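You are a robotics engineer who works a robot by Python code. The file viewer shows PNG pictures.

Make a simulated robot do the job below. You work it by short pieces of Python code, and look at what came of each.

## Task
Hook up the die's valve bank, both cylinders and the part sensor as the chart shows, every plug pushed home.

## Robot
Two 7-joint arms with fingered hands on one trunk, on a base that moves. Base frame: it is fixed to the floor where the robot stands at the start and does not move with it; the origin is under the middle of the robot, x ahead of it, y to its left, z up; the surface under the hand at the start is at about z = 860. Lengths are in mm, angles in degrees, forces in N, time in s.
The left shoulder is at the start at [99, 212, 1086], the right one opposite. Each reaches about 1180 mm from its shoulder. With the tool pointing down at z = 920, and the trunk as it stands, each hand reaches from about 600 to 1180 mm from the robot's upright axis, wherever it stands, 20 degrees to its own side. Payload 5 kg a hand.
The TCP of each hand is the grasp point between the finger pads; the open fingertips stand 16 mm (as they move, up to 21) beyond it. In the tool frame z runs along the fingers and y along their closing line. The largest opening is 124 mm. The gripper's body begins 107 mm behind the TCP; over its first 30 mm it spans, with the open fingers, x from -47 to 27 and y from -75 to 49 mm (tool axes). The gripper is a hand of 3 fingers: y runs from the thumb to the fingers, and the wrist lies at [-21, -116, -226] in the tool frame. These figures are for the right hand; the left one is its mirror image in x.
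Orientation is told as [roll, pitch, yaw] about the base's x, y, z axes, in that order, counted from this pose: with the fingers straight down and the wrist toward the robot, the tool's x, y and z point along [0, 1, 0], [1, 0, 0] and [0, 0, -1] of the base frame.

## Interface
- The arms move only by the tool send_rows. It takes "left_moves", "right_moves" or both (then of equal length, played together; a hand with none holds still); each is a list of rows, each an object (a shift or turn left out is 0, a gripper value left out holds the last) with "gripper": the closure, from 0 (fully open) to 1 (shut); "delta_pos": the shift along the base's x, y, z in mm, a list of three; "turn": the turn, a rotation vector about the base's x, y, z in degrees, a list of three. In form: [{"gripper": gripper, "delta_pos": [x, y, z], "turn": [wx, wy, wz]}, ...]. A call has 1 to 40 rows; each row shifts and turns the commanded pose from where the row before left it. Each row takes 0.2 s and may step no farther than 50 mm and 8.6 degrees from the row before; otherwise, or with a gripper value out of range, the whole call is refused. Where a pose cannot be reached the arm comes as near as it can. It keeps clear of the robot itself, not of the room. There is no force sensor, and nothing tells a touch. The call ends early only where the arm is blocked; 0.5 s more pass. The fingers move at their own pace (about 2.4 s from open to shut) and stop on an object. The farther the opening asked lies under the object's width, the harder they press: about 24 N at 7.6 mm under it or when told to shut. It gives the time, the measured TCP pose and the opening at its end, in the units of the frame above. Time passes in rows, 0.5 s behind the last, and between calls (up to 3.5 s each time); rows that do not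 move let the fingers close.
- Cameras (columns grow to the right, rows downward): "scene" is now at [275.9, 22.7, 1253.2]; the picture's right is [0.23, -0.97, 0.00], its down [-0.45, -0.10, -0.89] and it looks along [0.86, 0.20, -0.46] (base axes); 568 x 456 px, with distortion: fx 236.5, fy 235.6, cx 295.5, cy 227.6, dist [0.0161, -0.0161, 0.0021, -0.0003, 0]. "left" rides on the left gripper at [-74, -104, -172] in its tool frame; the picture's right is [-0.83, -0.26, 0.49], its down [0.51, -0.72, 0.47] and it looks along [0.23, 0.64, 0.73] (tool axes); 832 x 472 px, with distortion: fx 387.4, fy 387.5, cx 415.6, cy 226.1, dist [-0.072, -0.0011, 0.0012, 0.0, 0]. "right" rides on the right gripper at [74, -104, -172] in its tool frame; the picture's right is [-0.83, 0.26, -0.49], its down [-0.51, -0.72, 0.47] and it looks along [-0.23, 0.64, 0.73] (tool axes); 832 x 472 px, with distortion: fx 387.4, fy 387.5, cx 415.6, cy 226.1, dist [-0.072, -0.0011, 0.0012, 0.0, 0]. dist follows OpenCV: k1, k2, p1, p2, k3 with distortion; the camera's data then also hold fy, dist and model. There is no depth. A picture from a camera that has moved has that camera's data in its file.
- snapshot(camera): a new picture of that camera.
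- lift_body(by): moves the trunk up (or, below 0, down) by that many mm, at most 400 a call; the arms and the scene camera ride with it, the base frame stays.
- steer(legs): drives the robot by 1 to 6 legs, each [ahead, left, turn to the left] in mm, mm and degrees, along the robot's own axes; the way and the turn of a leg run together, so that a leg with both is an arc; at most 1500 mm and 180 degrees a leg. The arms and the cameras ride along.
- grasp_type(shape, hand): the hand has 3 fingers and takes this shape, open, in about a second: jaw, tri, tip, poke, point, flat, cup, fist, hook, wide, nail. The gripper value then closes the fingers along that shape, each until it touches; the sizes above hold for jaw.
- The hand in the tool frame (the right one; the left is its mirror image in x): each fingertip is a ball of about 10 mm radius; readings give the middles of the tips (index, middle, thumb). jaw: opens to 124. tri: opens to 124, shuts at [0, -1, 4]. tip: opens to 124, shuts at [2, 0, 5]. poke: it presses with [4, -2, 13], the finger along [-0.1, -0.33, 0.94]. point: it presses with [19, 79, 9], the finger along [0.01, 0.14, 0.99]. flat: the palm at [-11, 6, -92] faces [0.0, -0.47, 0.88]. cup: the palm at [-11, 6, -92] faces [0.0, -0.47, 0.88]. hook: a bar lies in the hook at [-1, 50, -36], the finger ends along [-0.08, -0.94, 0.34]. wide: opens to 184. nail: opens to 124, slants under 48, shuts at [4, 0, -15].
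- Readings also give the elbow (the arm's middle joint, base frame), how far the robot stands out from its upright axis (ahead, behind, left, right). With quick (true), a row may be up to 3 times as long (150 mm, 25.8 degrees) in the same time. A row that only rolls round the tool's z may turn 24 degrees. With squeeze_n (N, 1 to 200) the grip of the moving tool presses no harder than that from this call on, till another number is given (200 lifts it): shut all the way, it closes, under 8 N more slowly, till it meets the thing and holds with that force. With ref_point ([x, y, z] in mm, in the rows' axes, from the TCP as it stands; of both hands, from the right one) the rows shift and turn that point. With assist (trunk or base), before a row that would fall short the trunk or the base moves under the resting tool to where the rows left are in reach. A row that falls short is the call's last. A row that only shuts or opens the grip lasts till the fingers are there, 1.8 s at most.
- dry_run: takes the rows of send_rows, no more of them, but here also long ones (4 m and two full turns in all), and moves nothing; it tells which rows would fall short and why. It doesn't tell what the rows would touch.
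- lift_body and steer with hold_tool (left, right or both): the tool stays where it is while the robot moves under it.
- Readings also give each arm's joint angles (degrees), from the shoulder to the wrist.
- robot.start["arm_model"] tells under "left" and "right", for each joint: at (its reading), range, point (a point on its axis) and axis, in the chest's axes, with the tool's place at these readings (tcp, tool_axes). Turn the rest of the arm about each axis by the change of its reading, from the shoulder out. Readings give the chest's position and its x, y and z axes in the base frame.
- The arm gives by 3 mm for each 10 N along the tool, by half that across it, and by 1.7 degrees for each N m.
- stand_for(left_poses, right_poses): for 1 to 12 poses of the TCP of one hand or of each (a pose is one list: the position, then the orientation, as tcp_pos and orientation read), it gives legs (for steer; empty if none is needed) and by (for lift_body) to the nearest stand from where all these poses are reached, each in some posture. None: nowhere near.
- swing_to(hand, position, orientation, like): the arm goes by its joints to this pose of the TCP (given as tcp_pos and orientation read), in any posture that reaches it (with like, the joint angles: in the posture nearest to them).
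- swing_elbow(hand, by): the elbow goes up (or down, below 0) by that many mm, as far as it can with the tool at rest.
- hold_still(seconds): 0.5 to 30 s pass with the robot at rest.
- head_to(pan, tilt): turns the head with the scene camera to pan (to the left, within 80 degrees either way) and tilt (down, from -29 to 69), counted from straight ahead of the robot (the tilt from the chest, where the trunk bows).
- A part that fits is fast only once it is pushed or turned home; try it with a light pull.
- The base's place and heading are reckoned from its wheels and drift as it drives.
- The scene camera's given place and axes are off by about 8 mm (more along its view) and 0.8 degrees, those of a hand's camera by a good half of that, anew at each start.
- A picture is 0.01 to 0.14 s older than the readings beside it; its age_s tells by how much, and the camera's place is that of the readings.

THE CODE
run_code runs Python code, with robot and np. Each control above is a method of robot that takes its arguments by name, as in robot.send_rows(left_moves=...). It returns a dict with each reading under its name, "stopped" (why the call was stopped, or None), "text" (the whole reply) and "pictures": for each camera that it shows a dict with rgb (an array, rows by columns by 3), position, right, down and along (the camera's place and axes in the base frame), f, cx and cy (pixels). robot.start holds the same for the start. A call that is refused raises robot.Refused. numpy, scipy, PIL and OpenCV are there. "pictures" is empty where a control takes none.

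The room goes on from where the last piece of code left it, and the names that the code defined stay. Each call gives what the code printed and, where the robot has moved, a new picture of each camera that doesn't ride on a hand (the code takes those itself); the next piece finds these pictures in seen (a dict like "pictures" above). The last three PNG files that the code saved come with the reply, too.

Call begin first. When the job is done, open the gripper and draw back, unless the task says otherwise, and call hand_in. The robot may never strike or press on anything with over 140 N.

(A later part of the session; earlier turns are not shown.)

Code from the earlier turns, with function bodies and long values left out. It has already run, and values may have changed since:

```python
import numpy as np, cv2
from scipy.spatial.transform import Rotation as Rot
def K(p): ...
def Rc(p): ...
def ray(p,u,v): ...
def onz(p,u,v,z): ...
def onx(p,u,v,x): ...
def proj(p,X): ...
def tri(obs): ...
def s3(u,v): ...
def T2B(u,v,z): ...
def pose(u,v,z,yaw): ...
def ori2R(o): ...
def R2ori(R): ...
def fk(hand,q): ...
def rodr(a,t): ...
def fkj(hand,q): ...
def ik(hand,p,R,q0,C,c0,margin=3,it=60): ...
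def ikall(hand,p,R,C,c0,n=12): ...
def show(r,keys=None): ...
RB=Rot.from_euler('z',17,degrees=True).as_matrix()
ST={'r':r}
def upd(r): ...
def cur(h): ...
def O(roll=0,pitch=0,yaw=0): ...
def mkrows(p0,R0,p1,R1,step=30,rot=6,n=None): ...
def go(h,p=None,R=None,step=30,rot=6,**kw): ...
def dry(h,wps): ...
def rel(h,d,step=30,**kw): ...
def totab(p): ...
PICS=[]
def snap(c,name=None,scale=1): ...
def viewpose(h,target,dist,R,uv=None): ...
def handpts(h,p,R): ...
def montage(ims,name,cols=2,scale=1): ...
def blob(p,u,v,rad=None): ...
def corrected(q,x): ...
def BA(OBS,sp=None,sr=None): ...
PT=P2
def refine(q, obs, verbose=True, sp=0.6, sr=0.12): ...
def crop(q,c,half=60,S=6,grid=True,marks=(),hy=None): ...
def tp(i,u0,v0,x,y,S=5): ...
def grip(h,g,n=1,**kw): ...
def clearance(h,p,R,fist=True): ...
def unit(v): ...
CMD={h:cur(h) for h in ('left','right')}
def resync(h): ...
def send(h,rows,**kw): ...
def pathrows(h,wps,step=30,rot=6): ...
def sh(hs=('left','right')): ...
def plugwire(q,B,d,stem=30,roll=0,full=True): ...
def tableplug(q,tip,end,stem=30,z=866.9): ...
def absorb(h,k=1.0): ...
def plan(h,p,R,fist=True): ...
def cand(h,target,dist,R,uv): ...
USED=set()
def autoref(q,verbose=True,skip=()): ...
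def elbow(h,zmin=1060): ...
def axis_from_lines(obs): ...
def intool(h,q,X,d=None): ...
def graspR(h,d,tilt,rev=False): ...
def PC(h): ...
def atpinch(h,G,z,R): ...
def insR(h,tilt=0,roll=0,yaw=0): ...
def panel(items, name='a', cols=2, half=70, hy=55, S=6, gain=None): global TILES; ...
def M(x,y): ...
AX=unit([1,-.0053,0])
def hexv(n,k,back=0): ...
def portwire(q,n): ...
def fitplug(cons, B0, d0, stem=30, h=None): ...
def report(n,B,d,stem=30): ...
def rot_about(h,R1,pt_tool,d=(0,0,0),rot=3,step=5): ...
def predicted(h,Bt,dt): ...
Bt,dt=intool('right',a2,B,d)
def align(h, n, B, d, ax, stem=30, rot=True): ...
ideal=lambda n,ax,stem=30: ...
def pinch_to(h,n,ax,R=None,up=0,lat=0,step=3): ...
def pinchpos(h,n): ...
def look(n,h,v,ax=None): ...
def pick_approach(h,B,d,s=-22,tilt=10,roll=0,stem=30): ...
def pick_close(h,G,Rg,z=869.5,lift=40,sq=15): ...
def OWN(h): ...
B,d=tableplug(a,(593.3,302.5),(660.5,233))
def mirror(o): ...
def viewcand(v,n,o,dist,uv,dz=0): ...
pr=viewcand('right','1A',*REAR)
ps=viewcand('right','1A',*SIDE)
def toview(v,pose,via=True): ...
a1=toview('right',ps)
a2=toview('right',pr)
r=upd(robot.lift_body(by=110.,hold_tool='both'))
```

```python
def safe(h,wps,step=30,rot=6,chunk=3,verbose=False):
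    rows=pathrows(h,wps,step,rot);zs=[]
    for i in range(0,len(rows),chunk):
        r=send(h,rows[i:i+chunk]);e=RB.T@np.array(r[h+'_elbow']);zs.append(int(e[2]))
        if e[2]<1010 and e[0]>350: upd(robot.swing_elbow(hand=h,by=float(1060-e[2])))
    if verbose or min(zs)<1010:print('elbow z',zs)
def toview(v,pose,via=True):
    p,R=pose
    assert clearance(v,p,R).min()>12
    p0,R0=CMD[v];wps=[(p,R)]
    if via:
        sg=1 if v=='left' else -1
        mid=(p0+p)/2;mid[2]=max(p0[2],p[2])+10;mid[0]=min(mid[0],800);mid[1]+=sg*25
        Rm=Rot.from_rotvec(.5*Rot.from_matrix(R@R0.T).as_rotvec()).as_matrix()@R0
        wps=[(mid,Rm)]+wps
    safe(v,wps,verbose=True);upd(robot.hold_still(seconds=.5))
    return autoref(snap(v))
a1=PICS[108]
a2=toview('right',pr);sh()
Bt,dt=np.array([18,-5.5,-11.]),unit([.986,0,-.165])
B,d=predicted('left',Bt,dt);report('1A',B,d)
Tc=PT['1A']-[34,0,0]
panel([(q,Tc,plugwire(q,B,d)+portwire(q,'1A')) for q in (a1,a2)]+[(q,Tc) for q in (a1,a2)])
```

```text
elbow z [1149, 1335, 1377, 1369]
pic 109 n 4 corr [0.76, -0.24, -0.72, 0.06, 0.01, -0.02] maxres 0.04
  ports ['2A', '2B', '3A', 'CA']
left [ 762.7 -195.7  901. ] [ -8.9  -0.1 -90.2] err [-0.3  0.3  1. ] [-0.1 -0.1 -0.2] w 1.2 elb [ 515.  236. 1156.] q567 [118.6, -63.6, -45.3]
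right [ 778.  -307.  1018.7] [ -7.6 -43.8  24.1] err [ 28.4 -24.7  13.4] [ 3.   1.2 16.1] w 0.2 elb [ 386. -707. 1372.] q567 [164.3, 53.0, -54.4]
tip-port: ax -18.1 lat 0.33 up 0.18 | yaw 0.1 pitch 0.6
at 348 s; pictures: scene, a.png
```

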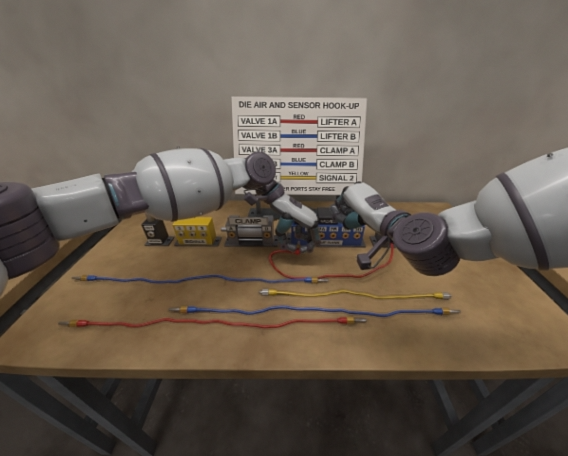

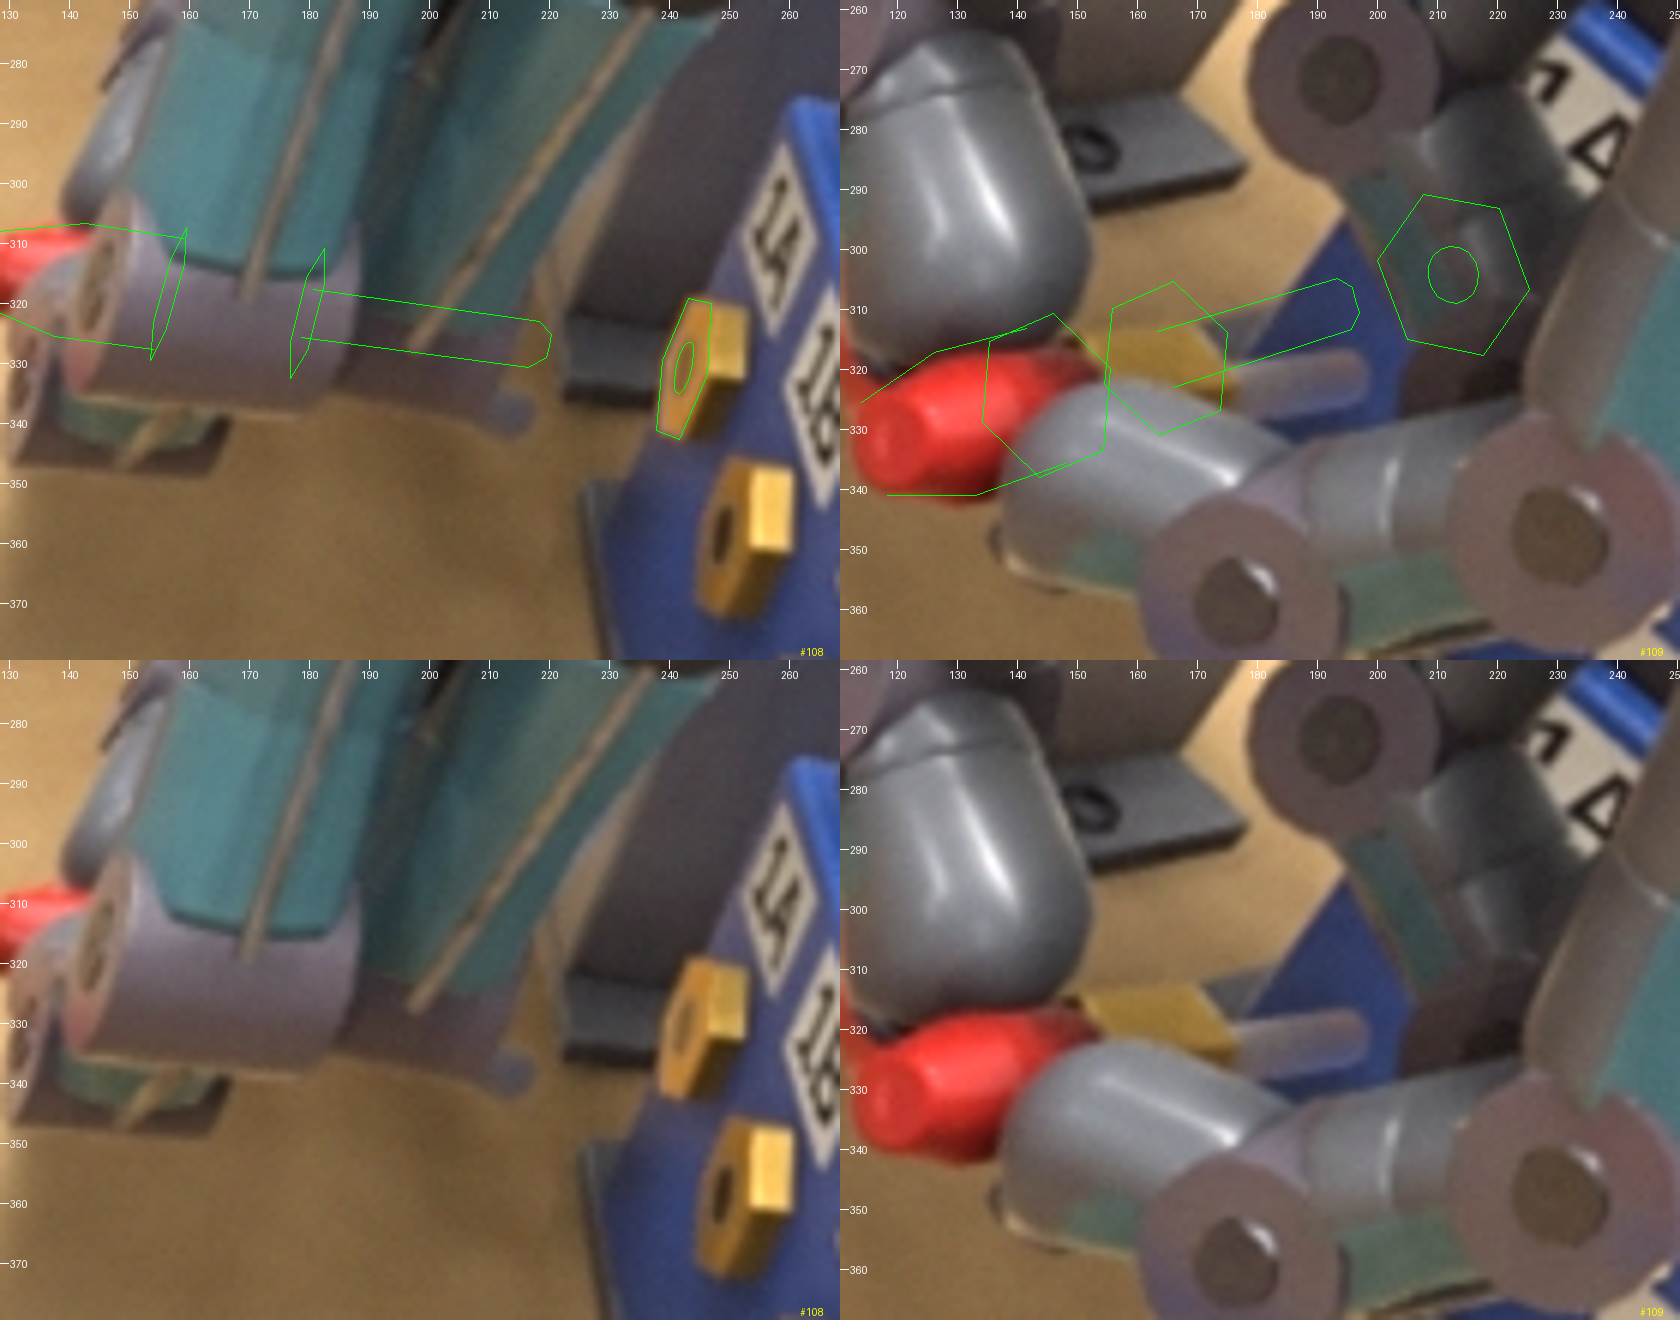

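```python
a3=a2
resync('right')
go('right',[720,-480,1130],O(0,-40,35));sh('right')
def swing(h,p,R,like):
    r=upd(robot.swing_to(hand=h,position=(RB@np.array(p,float)).tolist(),orientation=R2ori(RB@R).tolist(),like=like));resync(h)
    if r['stopped']:print(r['stopped'])
    return r
r=swing('right',[700,-480,1130],O(-5,-25,10),[125,60,-75,125,40,-80,65]);sh();print(r['right_joint angles'])
```

```text
right [ 745.6 -407.7 1082.6] [ -3.  -42.1  30.8] err [ 25.6  72.3 -47.4] [-0.8 -3.  -6.2] w 0.2 elb [ 239. -822. 1318.] q567 [163.2, 20.0, -64.6]
left [ 762.8 -195.7  901. ] [ -8.9  -0.1 -90.2] err [-0.2  0.3  1. ] [-0.1 -0.1 -0.2] w 1.8 elb [ 515.  238. 1157.] q567 [119.1, -63.3, -45.5]
right [ 700.1 -481.6 1130.6] [ -5.2 -24.9  10.1] err [0. 0. 0.] [0. 0. 0.] w 0.2 elb [ 217. -841. 1197.] q567 [49.5, -60.9, 51.4]
[115.9, 77.2, -71.6, 130.2, 49.5, -60.9, 51.4]
at 354 s; pictures: scene
```

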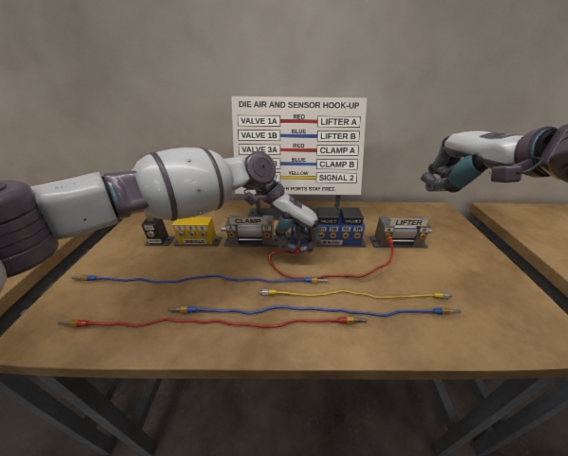

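```python
_send=send
def send(h,rows,tol=9,**kw):
    r=_send(h,rows,**kw)
    p,R=cur(h);e=np.linalg.norm(p-CMD[h][0]);w=np.degrees(Rot.from_matrix(R@CMD[h][1].T).magnitude())
    if e>tol or w>3.5:
        print('SHORT',h,round(e,1),round(w,1),r['text'].splitlines()[-1]);sh(h);resync(h);raise RuntimeError('short')
    return r
a2=toview('right',pr,via=False);sh()
Tc=PT['1A']-[30,0,0]
panel([(q,Tc) for q in (a1,a3,a2)]+[(refine(snap('left'),[]),OWN('left'))])
```

```text
elbow z [1165, 1121, 1073]
pic 110 n 4 corr [0.26, 0.12, -0.45, -0.06, 0.04, -0.04] maxres 0.04
  ports ['2B', '3A', '3B', 'CB']
left [ 762.9 -195.6  900.8] [ -8.9  -0.1 -90.2] err [-0.1  0.4  0.8] [-0.1 -0.1 -0.2] w 1.8 elb [ 513.  239. 1158.] q567 [119.1, -63.1, -45.7]
right [ 749.8 -278.7 1006.2] [-11.9 -44.3  11.1] err [0.1 3.6 0.9] [ 0.1 -0.3  0.2] w 0.2 elb [ 388. -726. 1074.] q567 [-7.5, -77.9, 76.5]
at 359 s; pictures: scene, a.png
```

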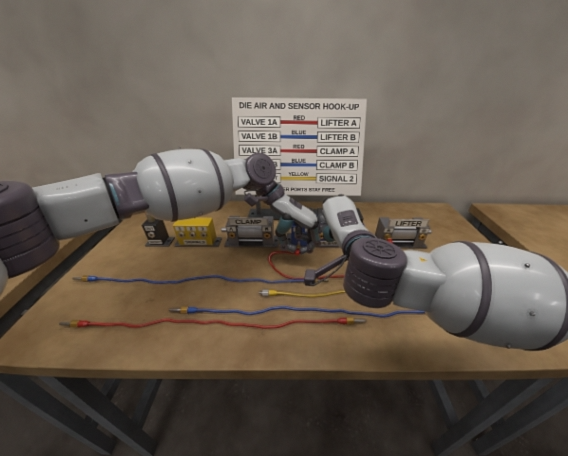

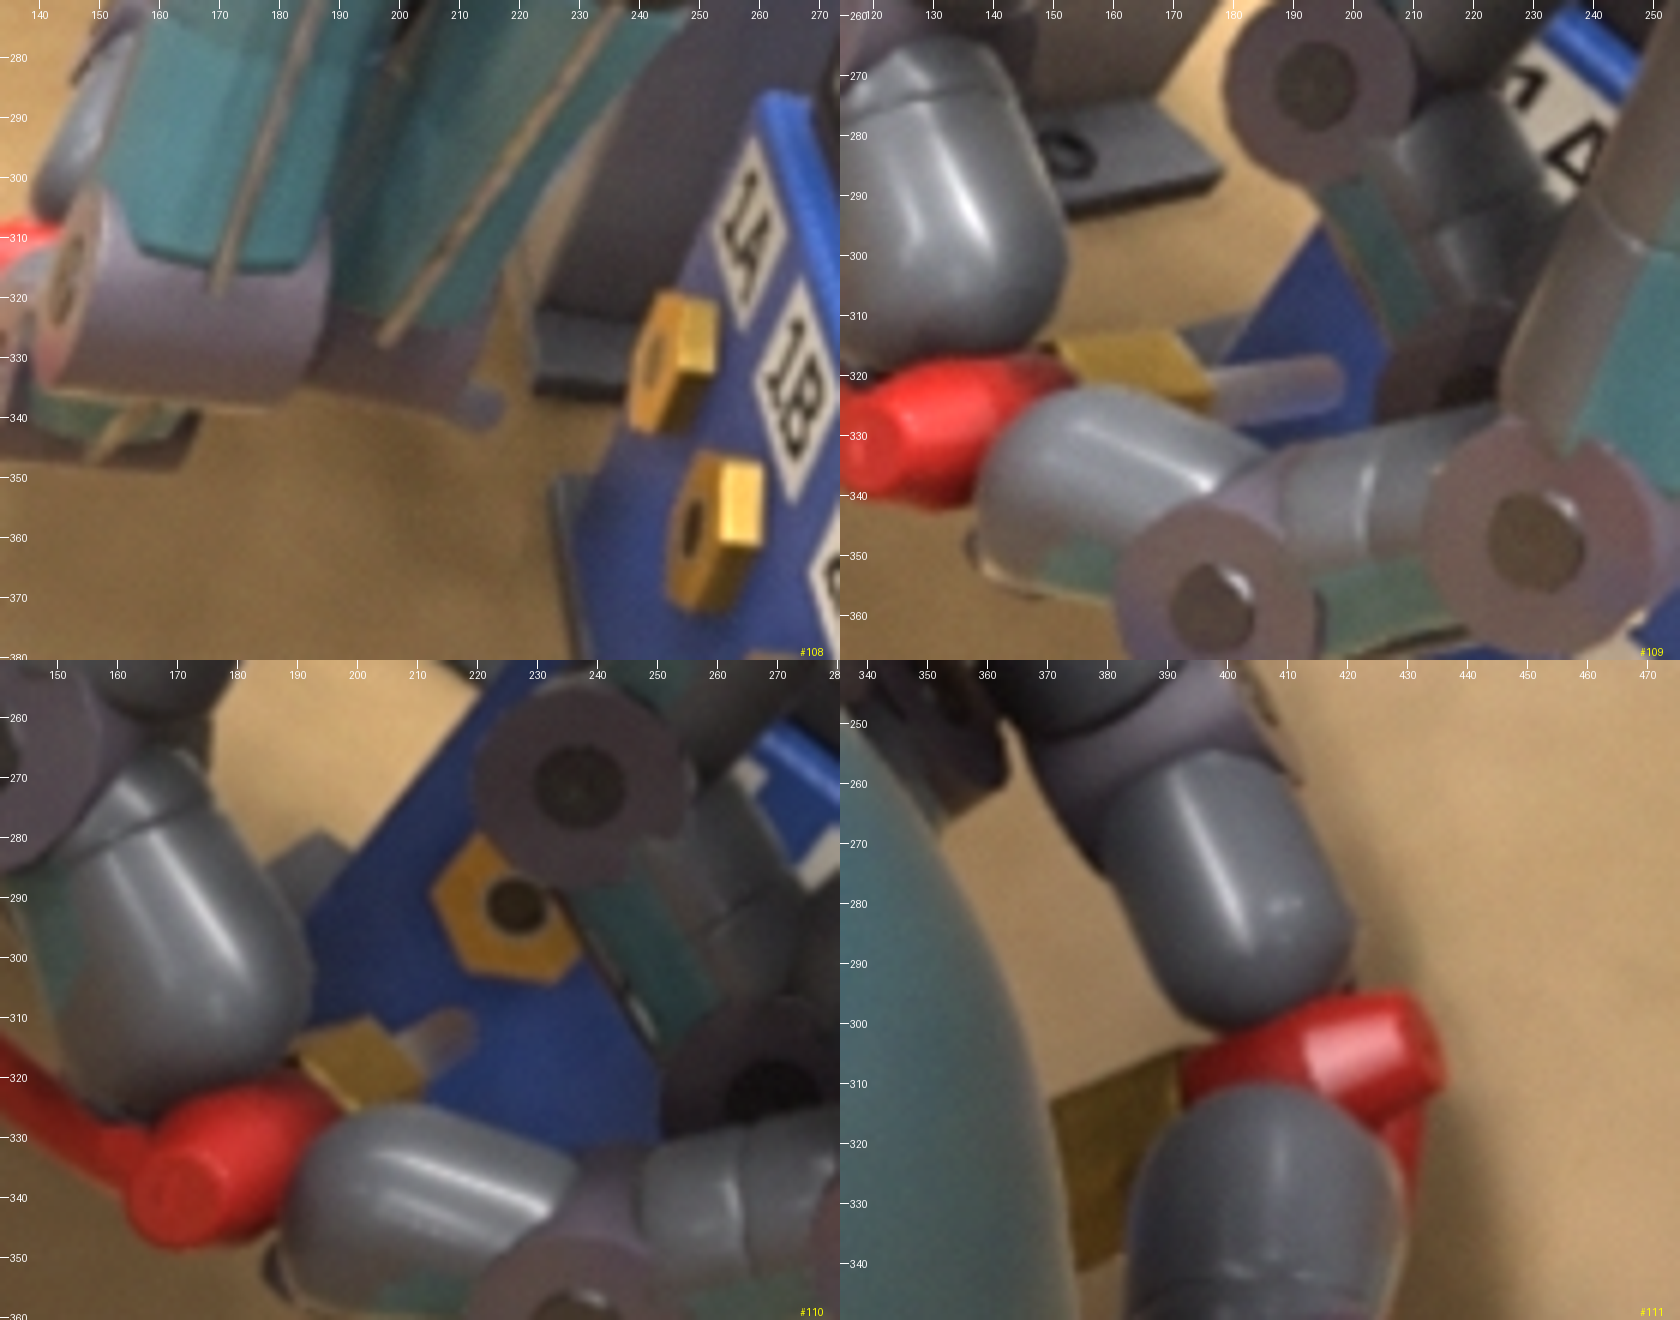

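```python
cons=[(27,M(482,406),.5),(27,M(1318,382)),('ax',M(1225,396)),(-36,M(868,452)),(27,M(450,1036)),(-36,M(175,1197))]
B,d=fitplug(cons,B,[1,0,0]);report('1A',B,d);Bt,dt=intool('left',a2,B,d);print(Bt,dt*100)
T1=[(q,Tc,plugwire(q,B,d)+portwire(q,'1A')) for q in (a3,a2)]
align('left','1A',B,d,-8);sh('left')
a=autoref(snap('right'));B,d=predicted('left',Bt,dt);report('1A',B,d)
panel(T1+[(a,PT['1A']-[25,0,0],plugwire(a,*ideal('1A',-8))+portwire(a,'1A')),(a,PT['1A']-[25,0,0])])
```

```text
res [0.2, -0.2, -0.3, -0.1, -0.2, 0.3, 0.2, 0.3, -0.2, -0.3, 0.2]
tip-port: ax -16.6 lat -4.82 up -7.26 | yaw -4.9 pitch -5.4
[20.2 -2.8 -7.2] [99.4  8.7 -6. ]
left [ 771.9 -195.1  902.5] [ -3.3  -0.3 -85.4] err [-0.3  0.5  0. ] [-0.  -0.3 -0.3] w 1.8 elb [ 506.  253. 1166.] q567 [113.2, -55.9, -39.9]
pic 112 n 5 corr [0.26, 0.05, -0.58, -0.05, 0.03, -0.03] maxres 0.07
  ports ['1A', '2B', '3A', '3B', 'CB']
tip-port: ax -8.1 lat -0.05 up -0.61 | yaw -0.1 pitch 0.2
at 360 s; pictures: scene, a.png
```

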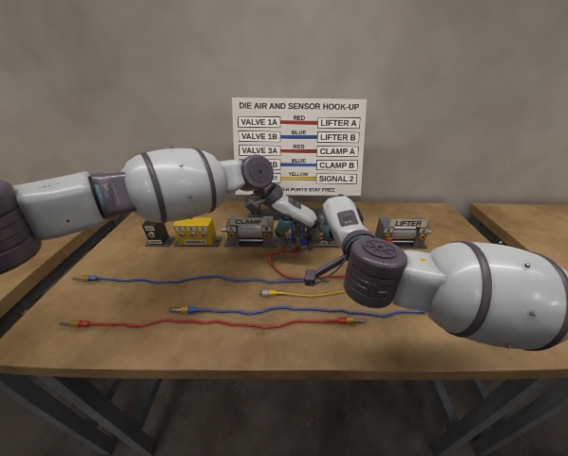

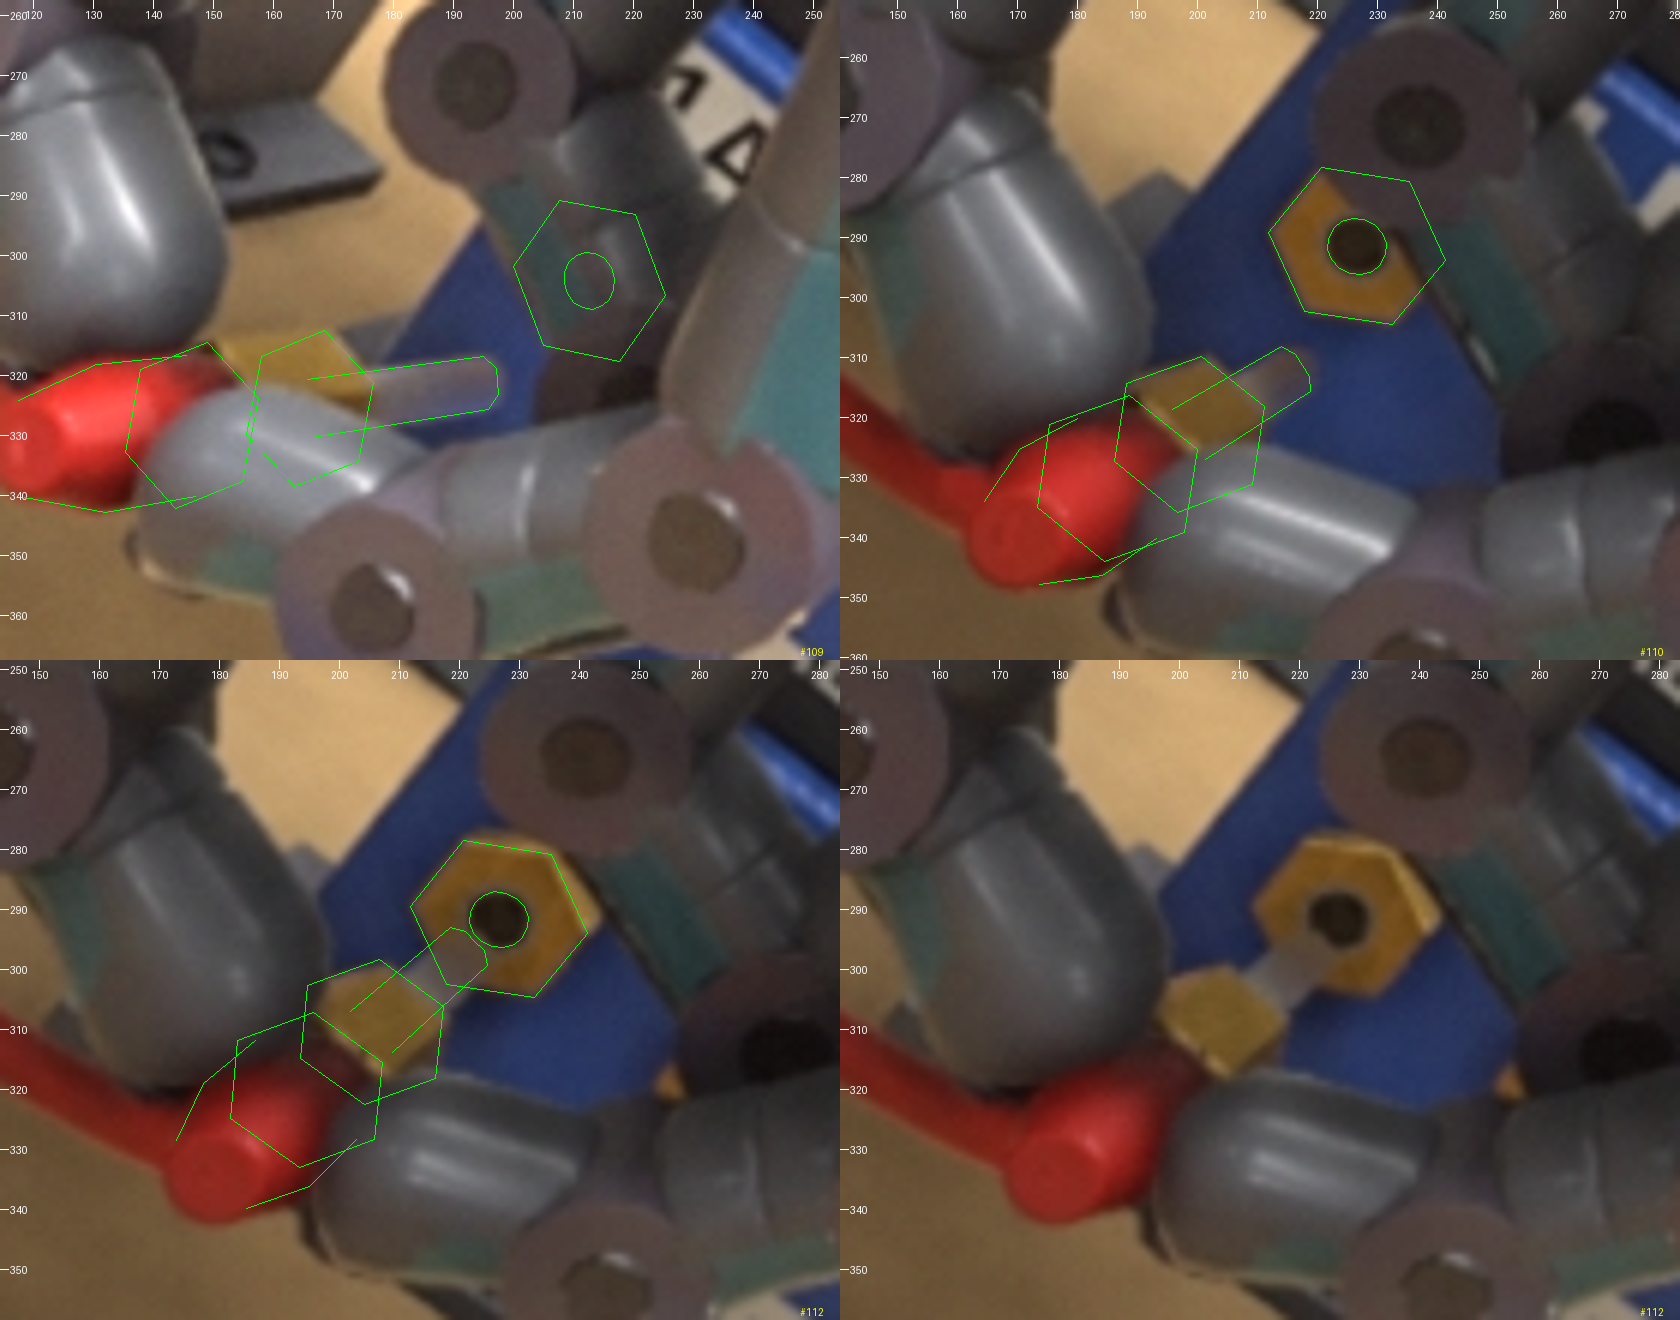

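```python
USED.add('1A')
def steps(h,v,n,Bt,dt,dds,stem=30):
    L=[]
    for dd in dds:
        rel(h,AX*dd,step=2)
        a=autoref(snap(v),False);b=refine(snap(h),[]);B,d=predicted(h,Bt,dt);report(n,B,d,stem);print('  err',cur(h)[0]-CMD[h][0],'w',ST['r'][h+'_gripper_width'])
        L+=[(a,PT[n]-[15,0,0],plugwire(a,B,d,stem)+portwire(a,n)),(b,OWN(h))]
    panel(L,half=50,hy=36,S=7)
rel('left',[0,.3,.4])
steps('left','right','1A',Bt,dt,(8,5,6))
```

```text
tip-port: ax 0.1 lat -1.46 up 1.59 | yaw -0.1 pitch 0.2
  err [-0.1 -1.3  1.8] w 1.8
tip-port: ax 6.0 lat 0.84 up 0.88 | yaw -0.1 pitch 0.2
  err [0.9 1.  1.1] w 1.8
tip-port: ax 11.8 lat -1.42 up 0.80 | yaw -0.0 pitch 0.1
  err [ 0.6 -1.3  1.1] w 1.8
at 363 s; pictures: scene, a.png
```

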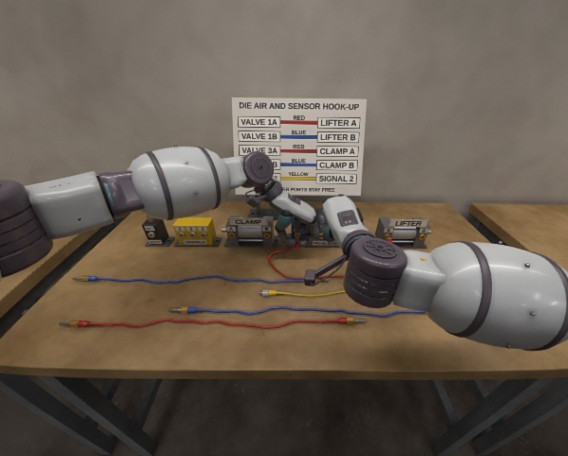

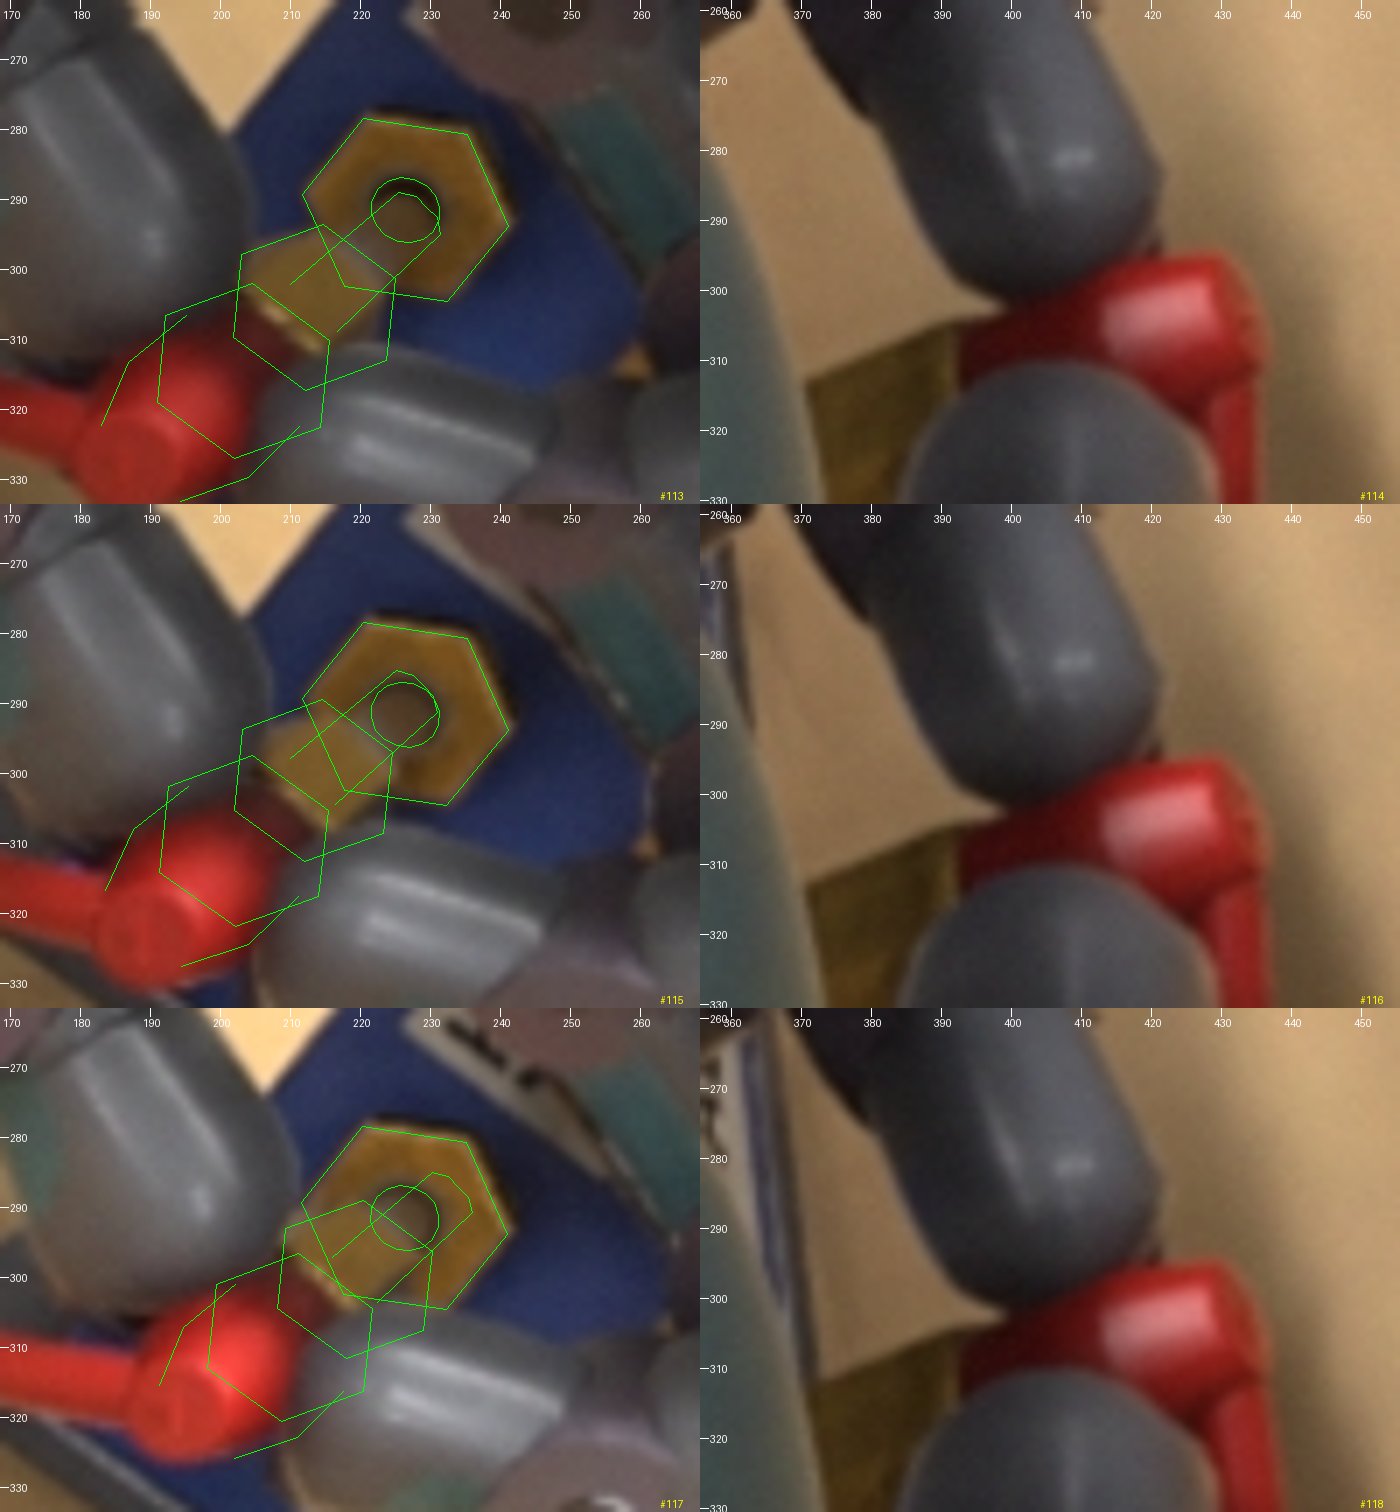

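```python
rel('left',AX*4,step=1.5);sh('left')
def regrip(h,v,n,depth,R,s=-21,stem=30,g=.8):
    r=grip(h,g,2)
    pinch_to(h,n,depth-stem+s-1,CMD[h][1],up=3)
    pinch_to(h,n,depth-stem+s,R);pinchpos(h,n)
    L=look(n,h,v,depth)
    L[1]=L[1]+(plugwire(L[1][0],*ideal(n,depth,stem),stem),)
    return L
L=regrip('left','right','1A',15,insR('left',28))
panel(L)
```

```text
left [ 793.7 -195.6  903.2] [ -3.3  -0.3 -85.4] err [-1.5 -0.2  0.3] [-0.  -0.3 -0.3] w 1.6 elb [ 510.  242. 1164.] q567 [114.0, -57.8, -42.6]
pinch [-34.4   0.   -0.2] cmd [-36.   0.   0.] w 26.2
at 370 s; pictures: scene, a.png
```

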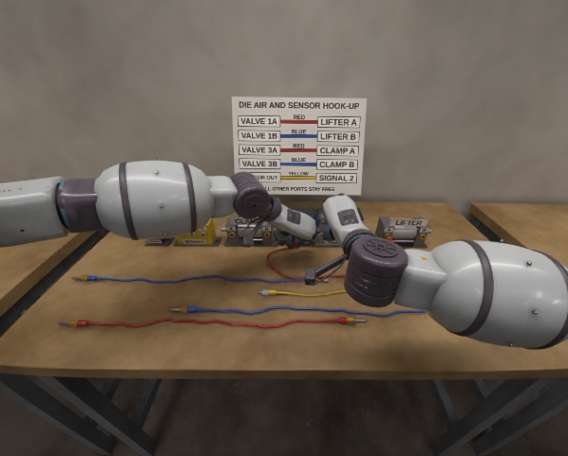

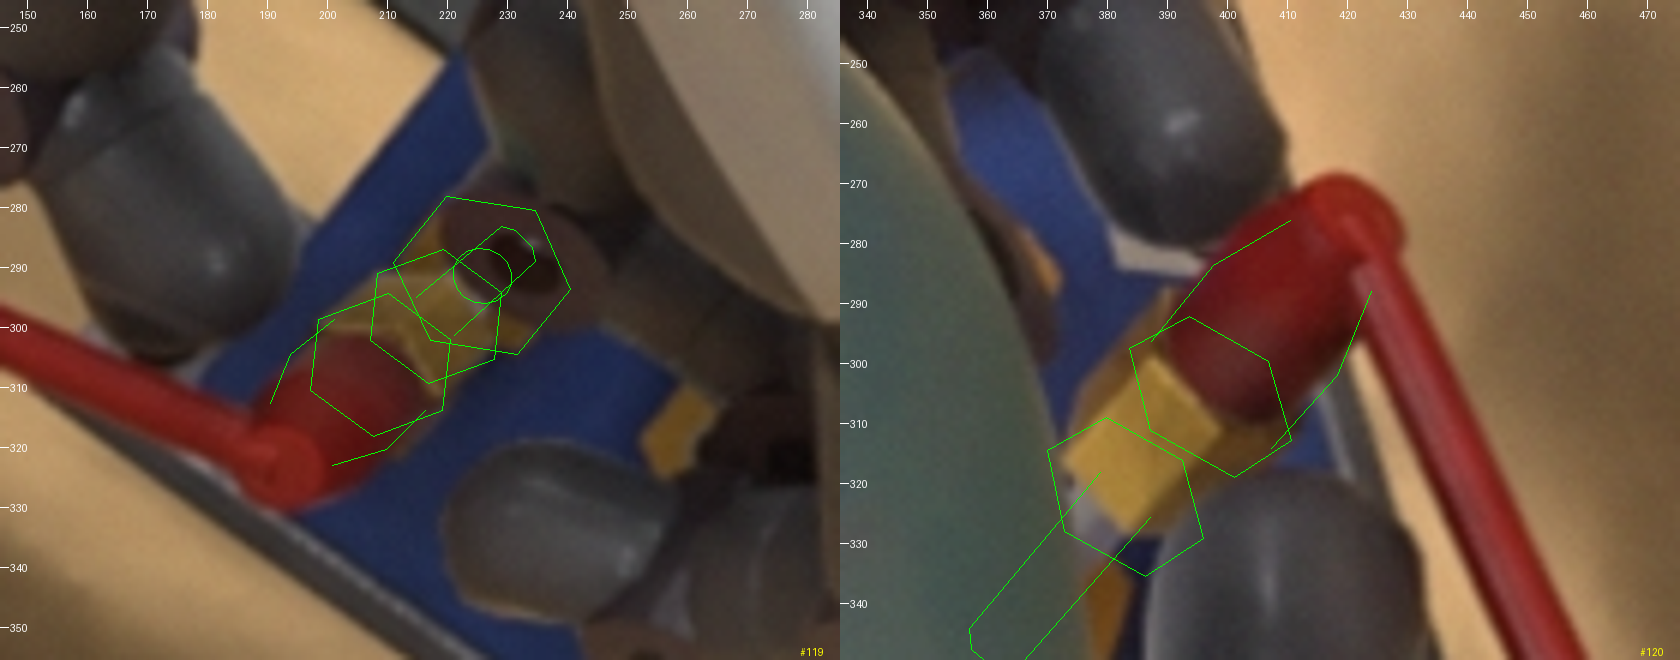

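```python
rel('left',-AX*5,step=5)
r=grip('left',1,2,squeeze_n=8);r=grip('left',1,1,squeeze_n=200);pinchpos('left','1A');print(r['left_fingertips'])
L=look('1A','left','right')
for dd in (10,8):
    rel('left',AX*dd,step=2);pinchpos('left','1A');L+=look('1A','left','right')
panel(L,hy=45)
```

```text
pinch [-41.3   0.2   0.4] cmd [-41.   0.   0.] w 6.9
[[-7.0, 11.3, -13.8], [12.8, -2.9, -69.8], [-2.3, -16.2, -16.5]]
pinch [-31.3   1.2   1.1] cmd [-31.   0.   0.] w 6.9
pinch [-27.6   0.4   0.7] cmd [-23.   0.   0.] w 7.6
at 376 s; pictures: scene, a.png
```

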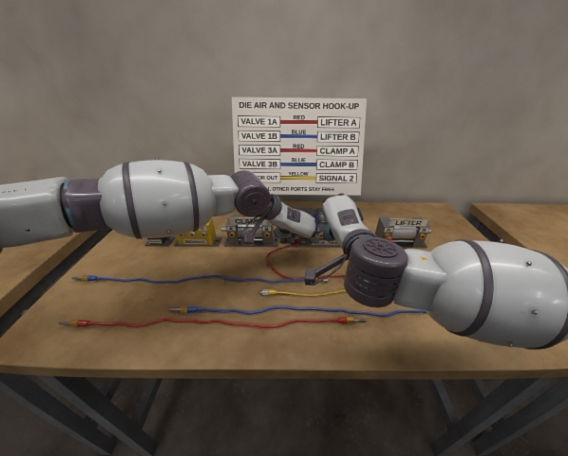

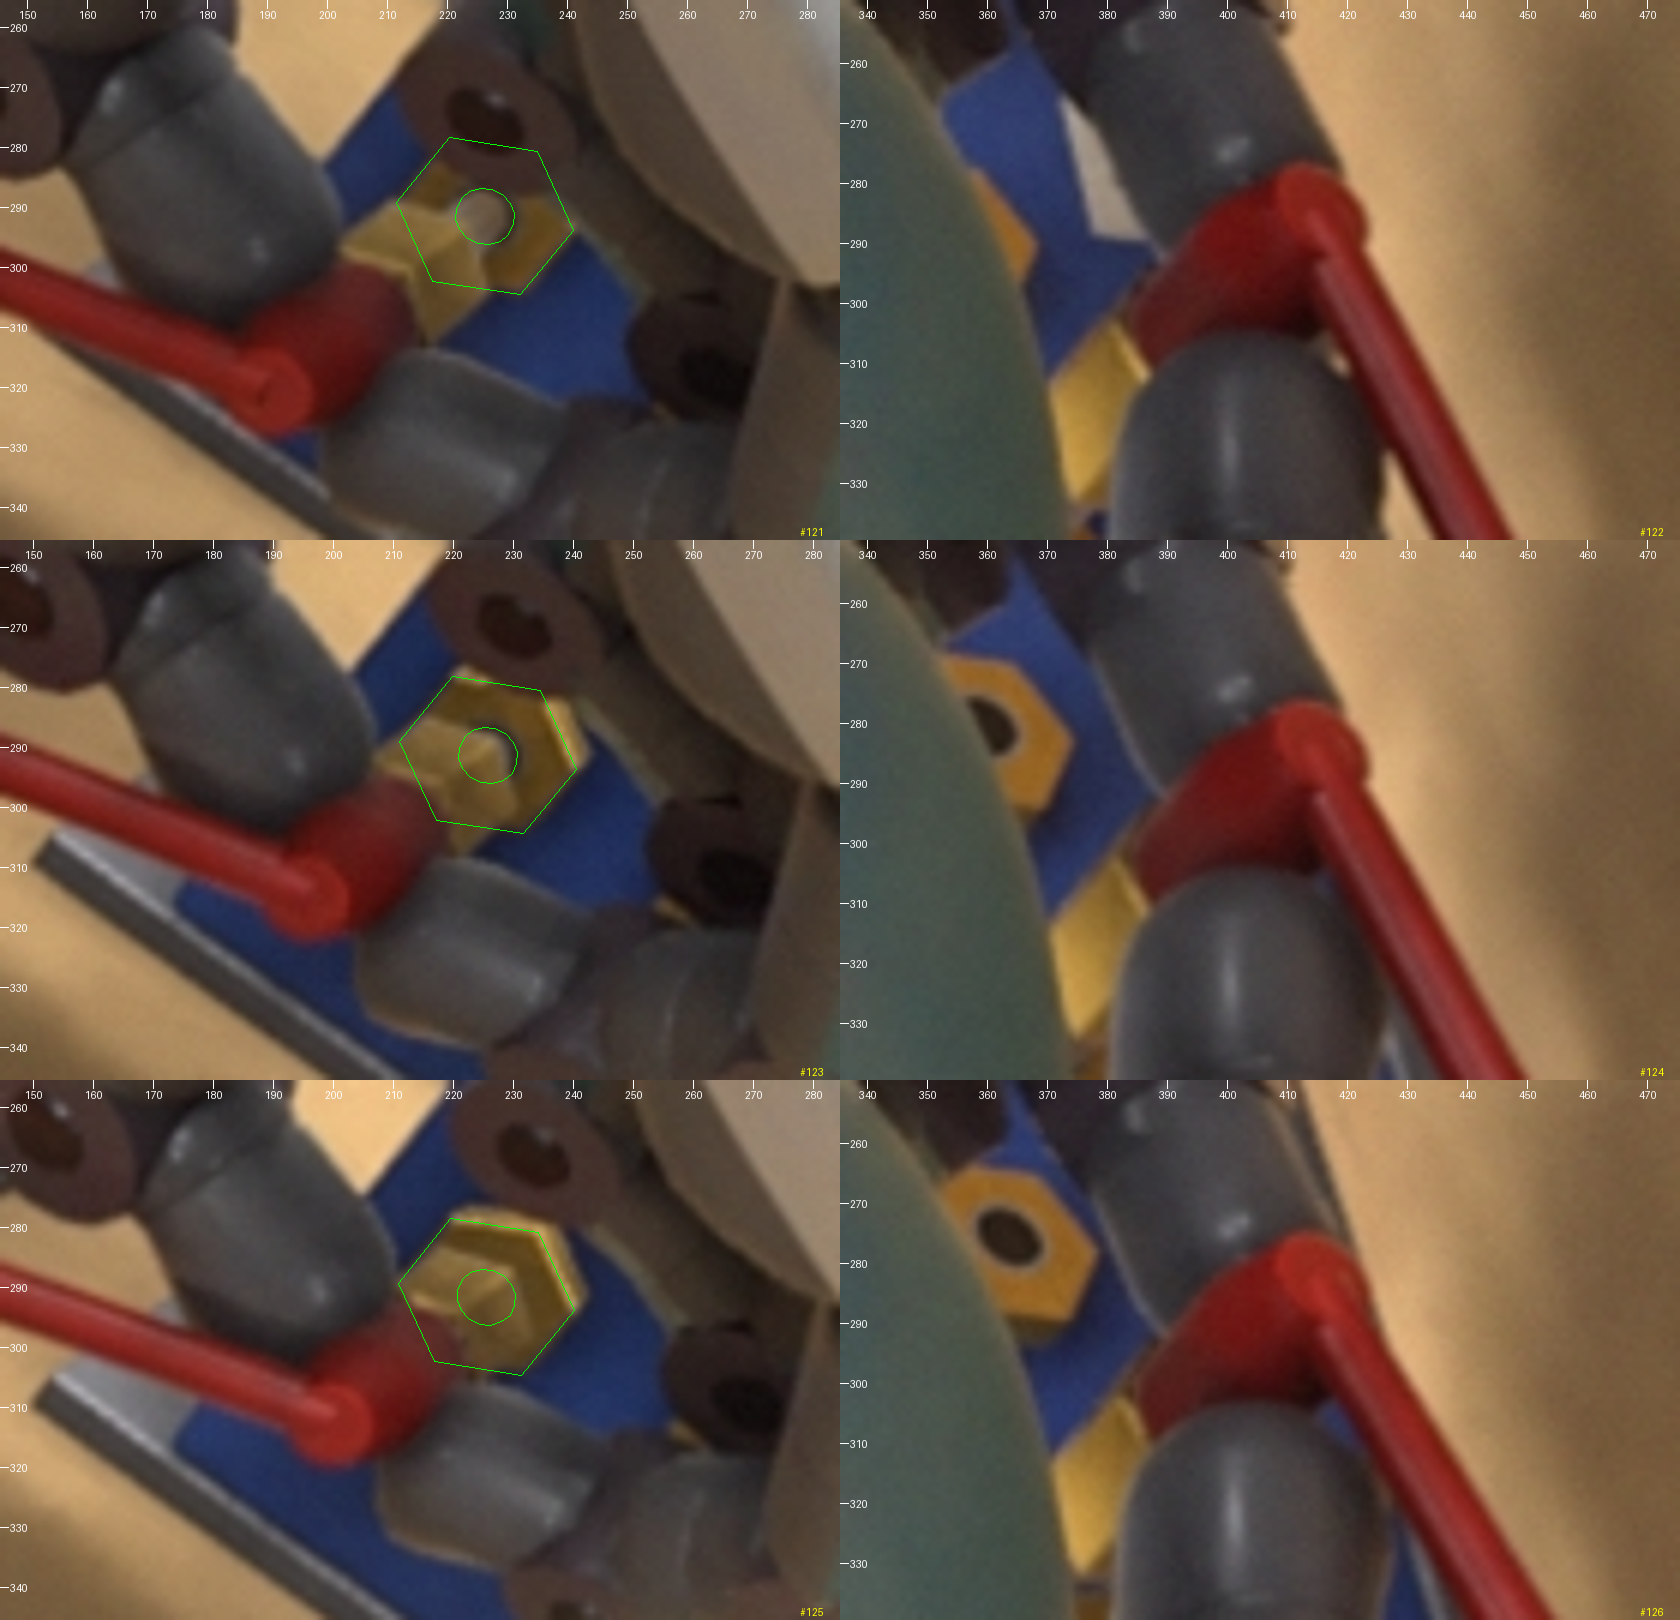

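```python
def depth(n,m,s=-36,stem=30):
    q,u,v=m;o,r_=ray(q,u,v);t=np.linalg.lstsq(np.array([AX,-r_]).T,o-PT[n],rcond=None)[0]
    print('#%d depth %.1f miss %.1f'%(q['id'],t[0]-s+stem,np.linalg.norm(PT[n]+AX*t[0]-o-r_*t[1])))
for xy in ((270,392),(307,900),(333,1425)):depth('1A',M(*xy))
L=[]
for dd in (3,2):
    rel('left',AX*dd,step=1);pinchpos('left','1A');L+=look('1A','left','right',30)
panel(L,hy=45)
```

```text
#121 depth 8.8 miss 1.0
#123 depth 16.9 miss 1.1
#125 depth 22.6 miss 0.5
pinch [-23.6  -0.6   0.5] cmd [-20.   0.   0.] w 7.6
pinch [-21.   -0.6   0.3] cmd [-18.   0.   0.] w 7.6
at 378 s; pictures: scene, a.png
```

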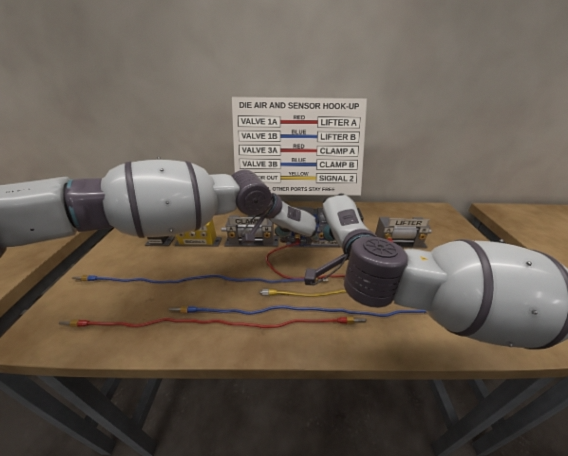

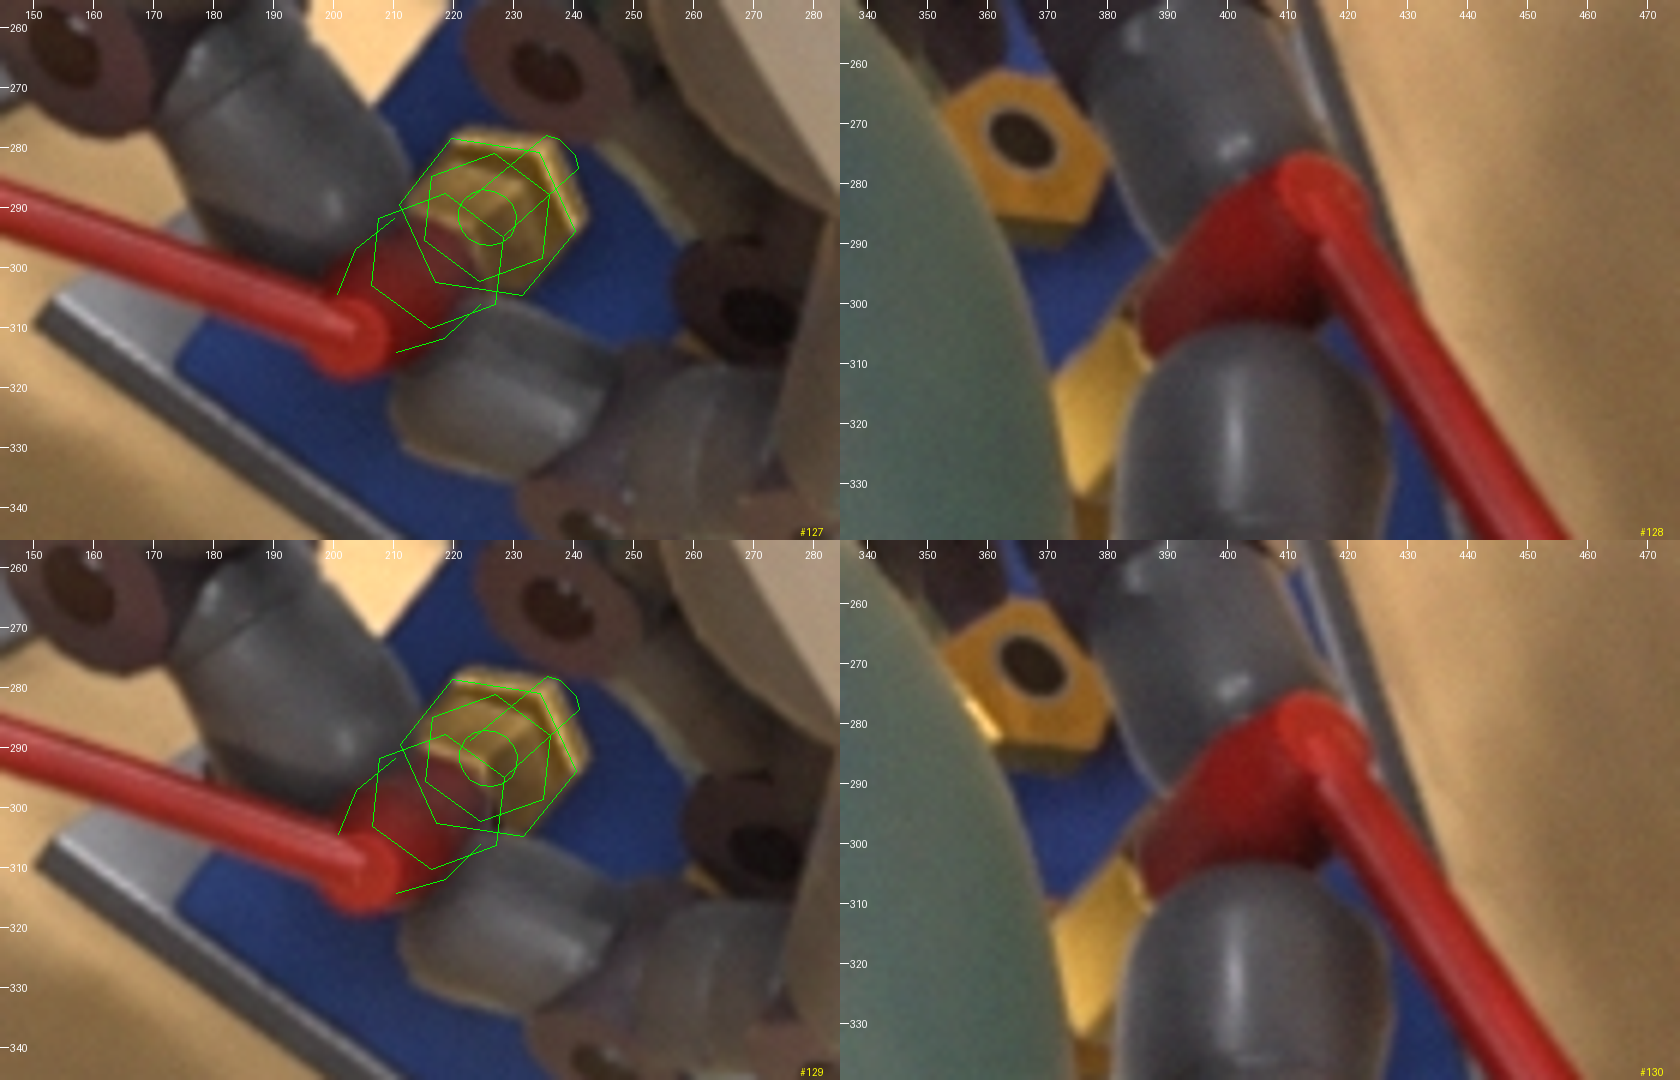

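```python
def pinchax(h,n):
    p,R=cur(h);return (p+R@PC(h)-PT[n])@AX,(CMD[h][0]+CMD[h][1]@PC(h)-PT[n])@AX
def pushhome(h,n,limit=-10,lag=6.3):
    log=[]
    while True:
        m,c=pinchax(h,n);log.append((round(c,1),round(m,1)))
        if c-m>=lag or c>=limit:break
        rel(h,AX*(4 if c<-29 else 2),step=1.5,tol=12)
    print('cmd,meas',[(float(a),float(b)) for a,b in log]);return m
def pulltest(h,n,m,pull=3):
    c=pinchax(h,n)[1];rel(h,AX*(m-pull-c),step=1.5,tol=12);print('pull: meas %.1f cmd %.1f'%pinchax(h,n))
def reseat(h,n,m,over=4):
    c=pinchax(h,n)[1];rel(h,AX*(m+over-c),step=1.5,tol=12);print('seat: meas %.1f cmd %.1f'%pinchax(h,n));rel(h,-AX*(over-.5),step=2)
m=pushhome('left','1A');L=look('1A','left','right',30)
pulltest('left','1A',m);L+=look('1A','left','right',30)
panel(L,hy=45)
```

```text
cmd,meas [(-18.0, -21.0), (-16.0, -20.1), (-14.0, -19.8), (-12.0, -18.0), (-10.0, -17.5)]
pull: meas -19.5 cmd -20.5
at 382 s; pictures: scene, a.png
```

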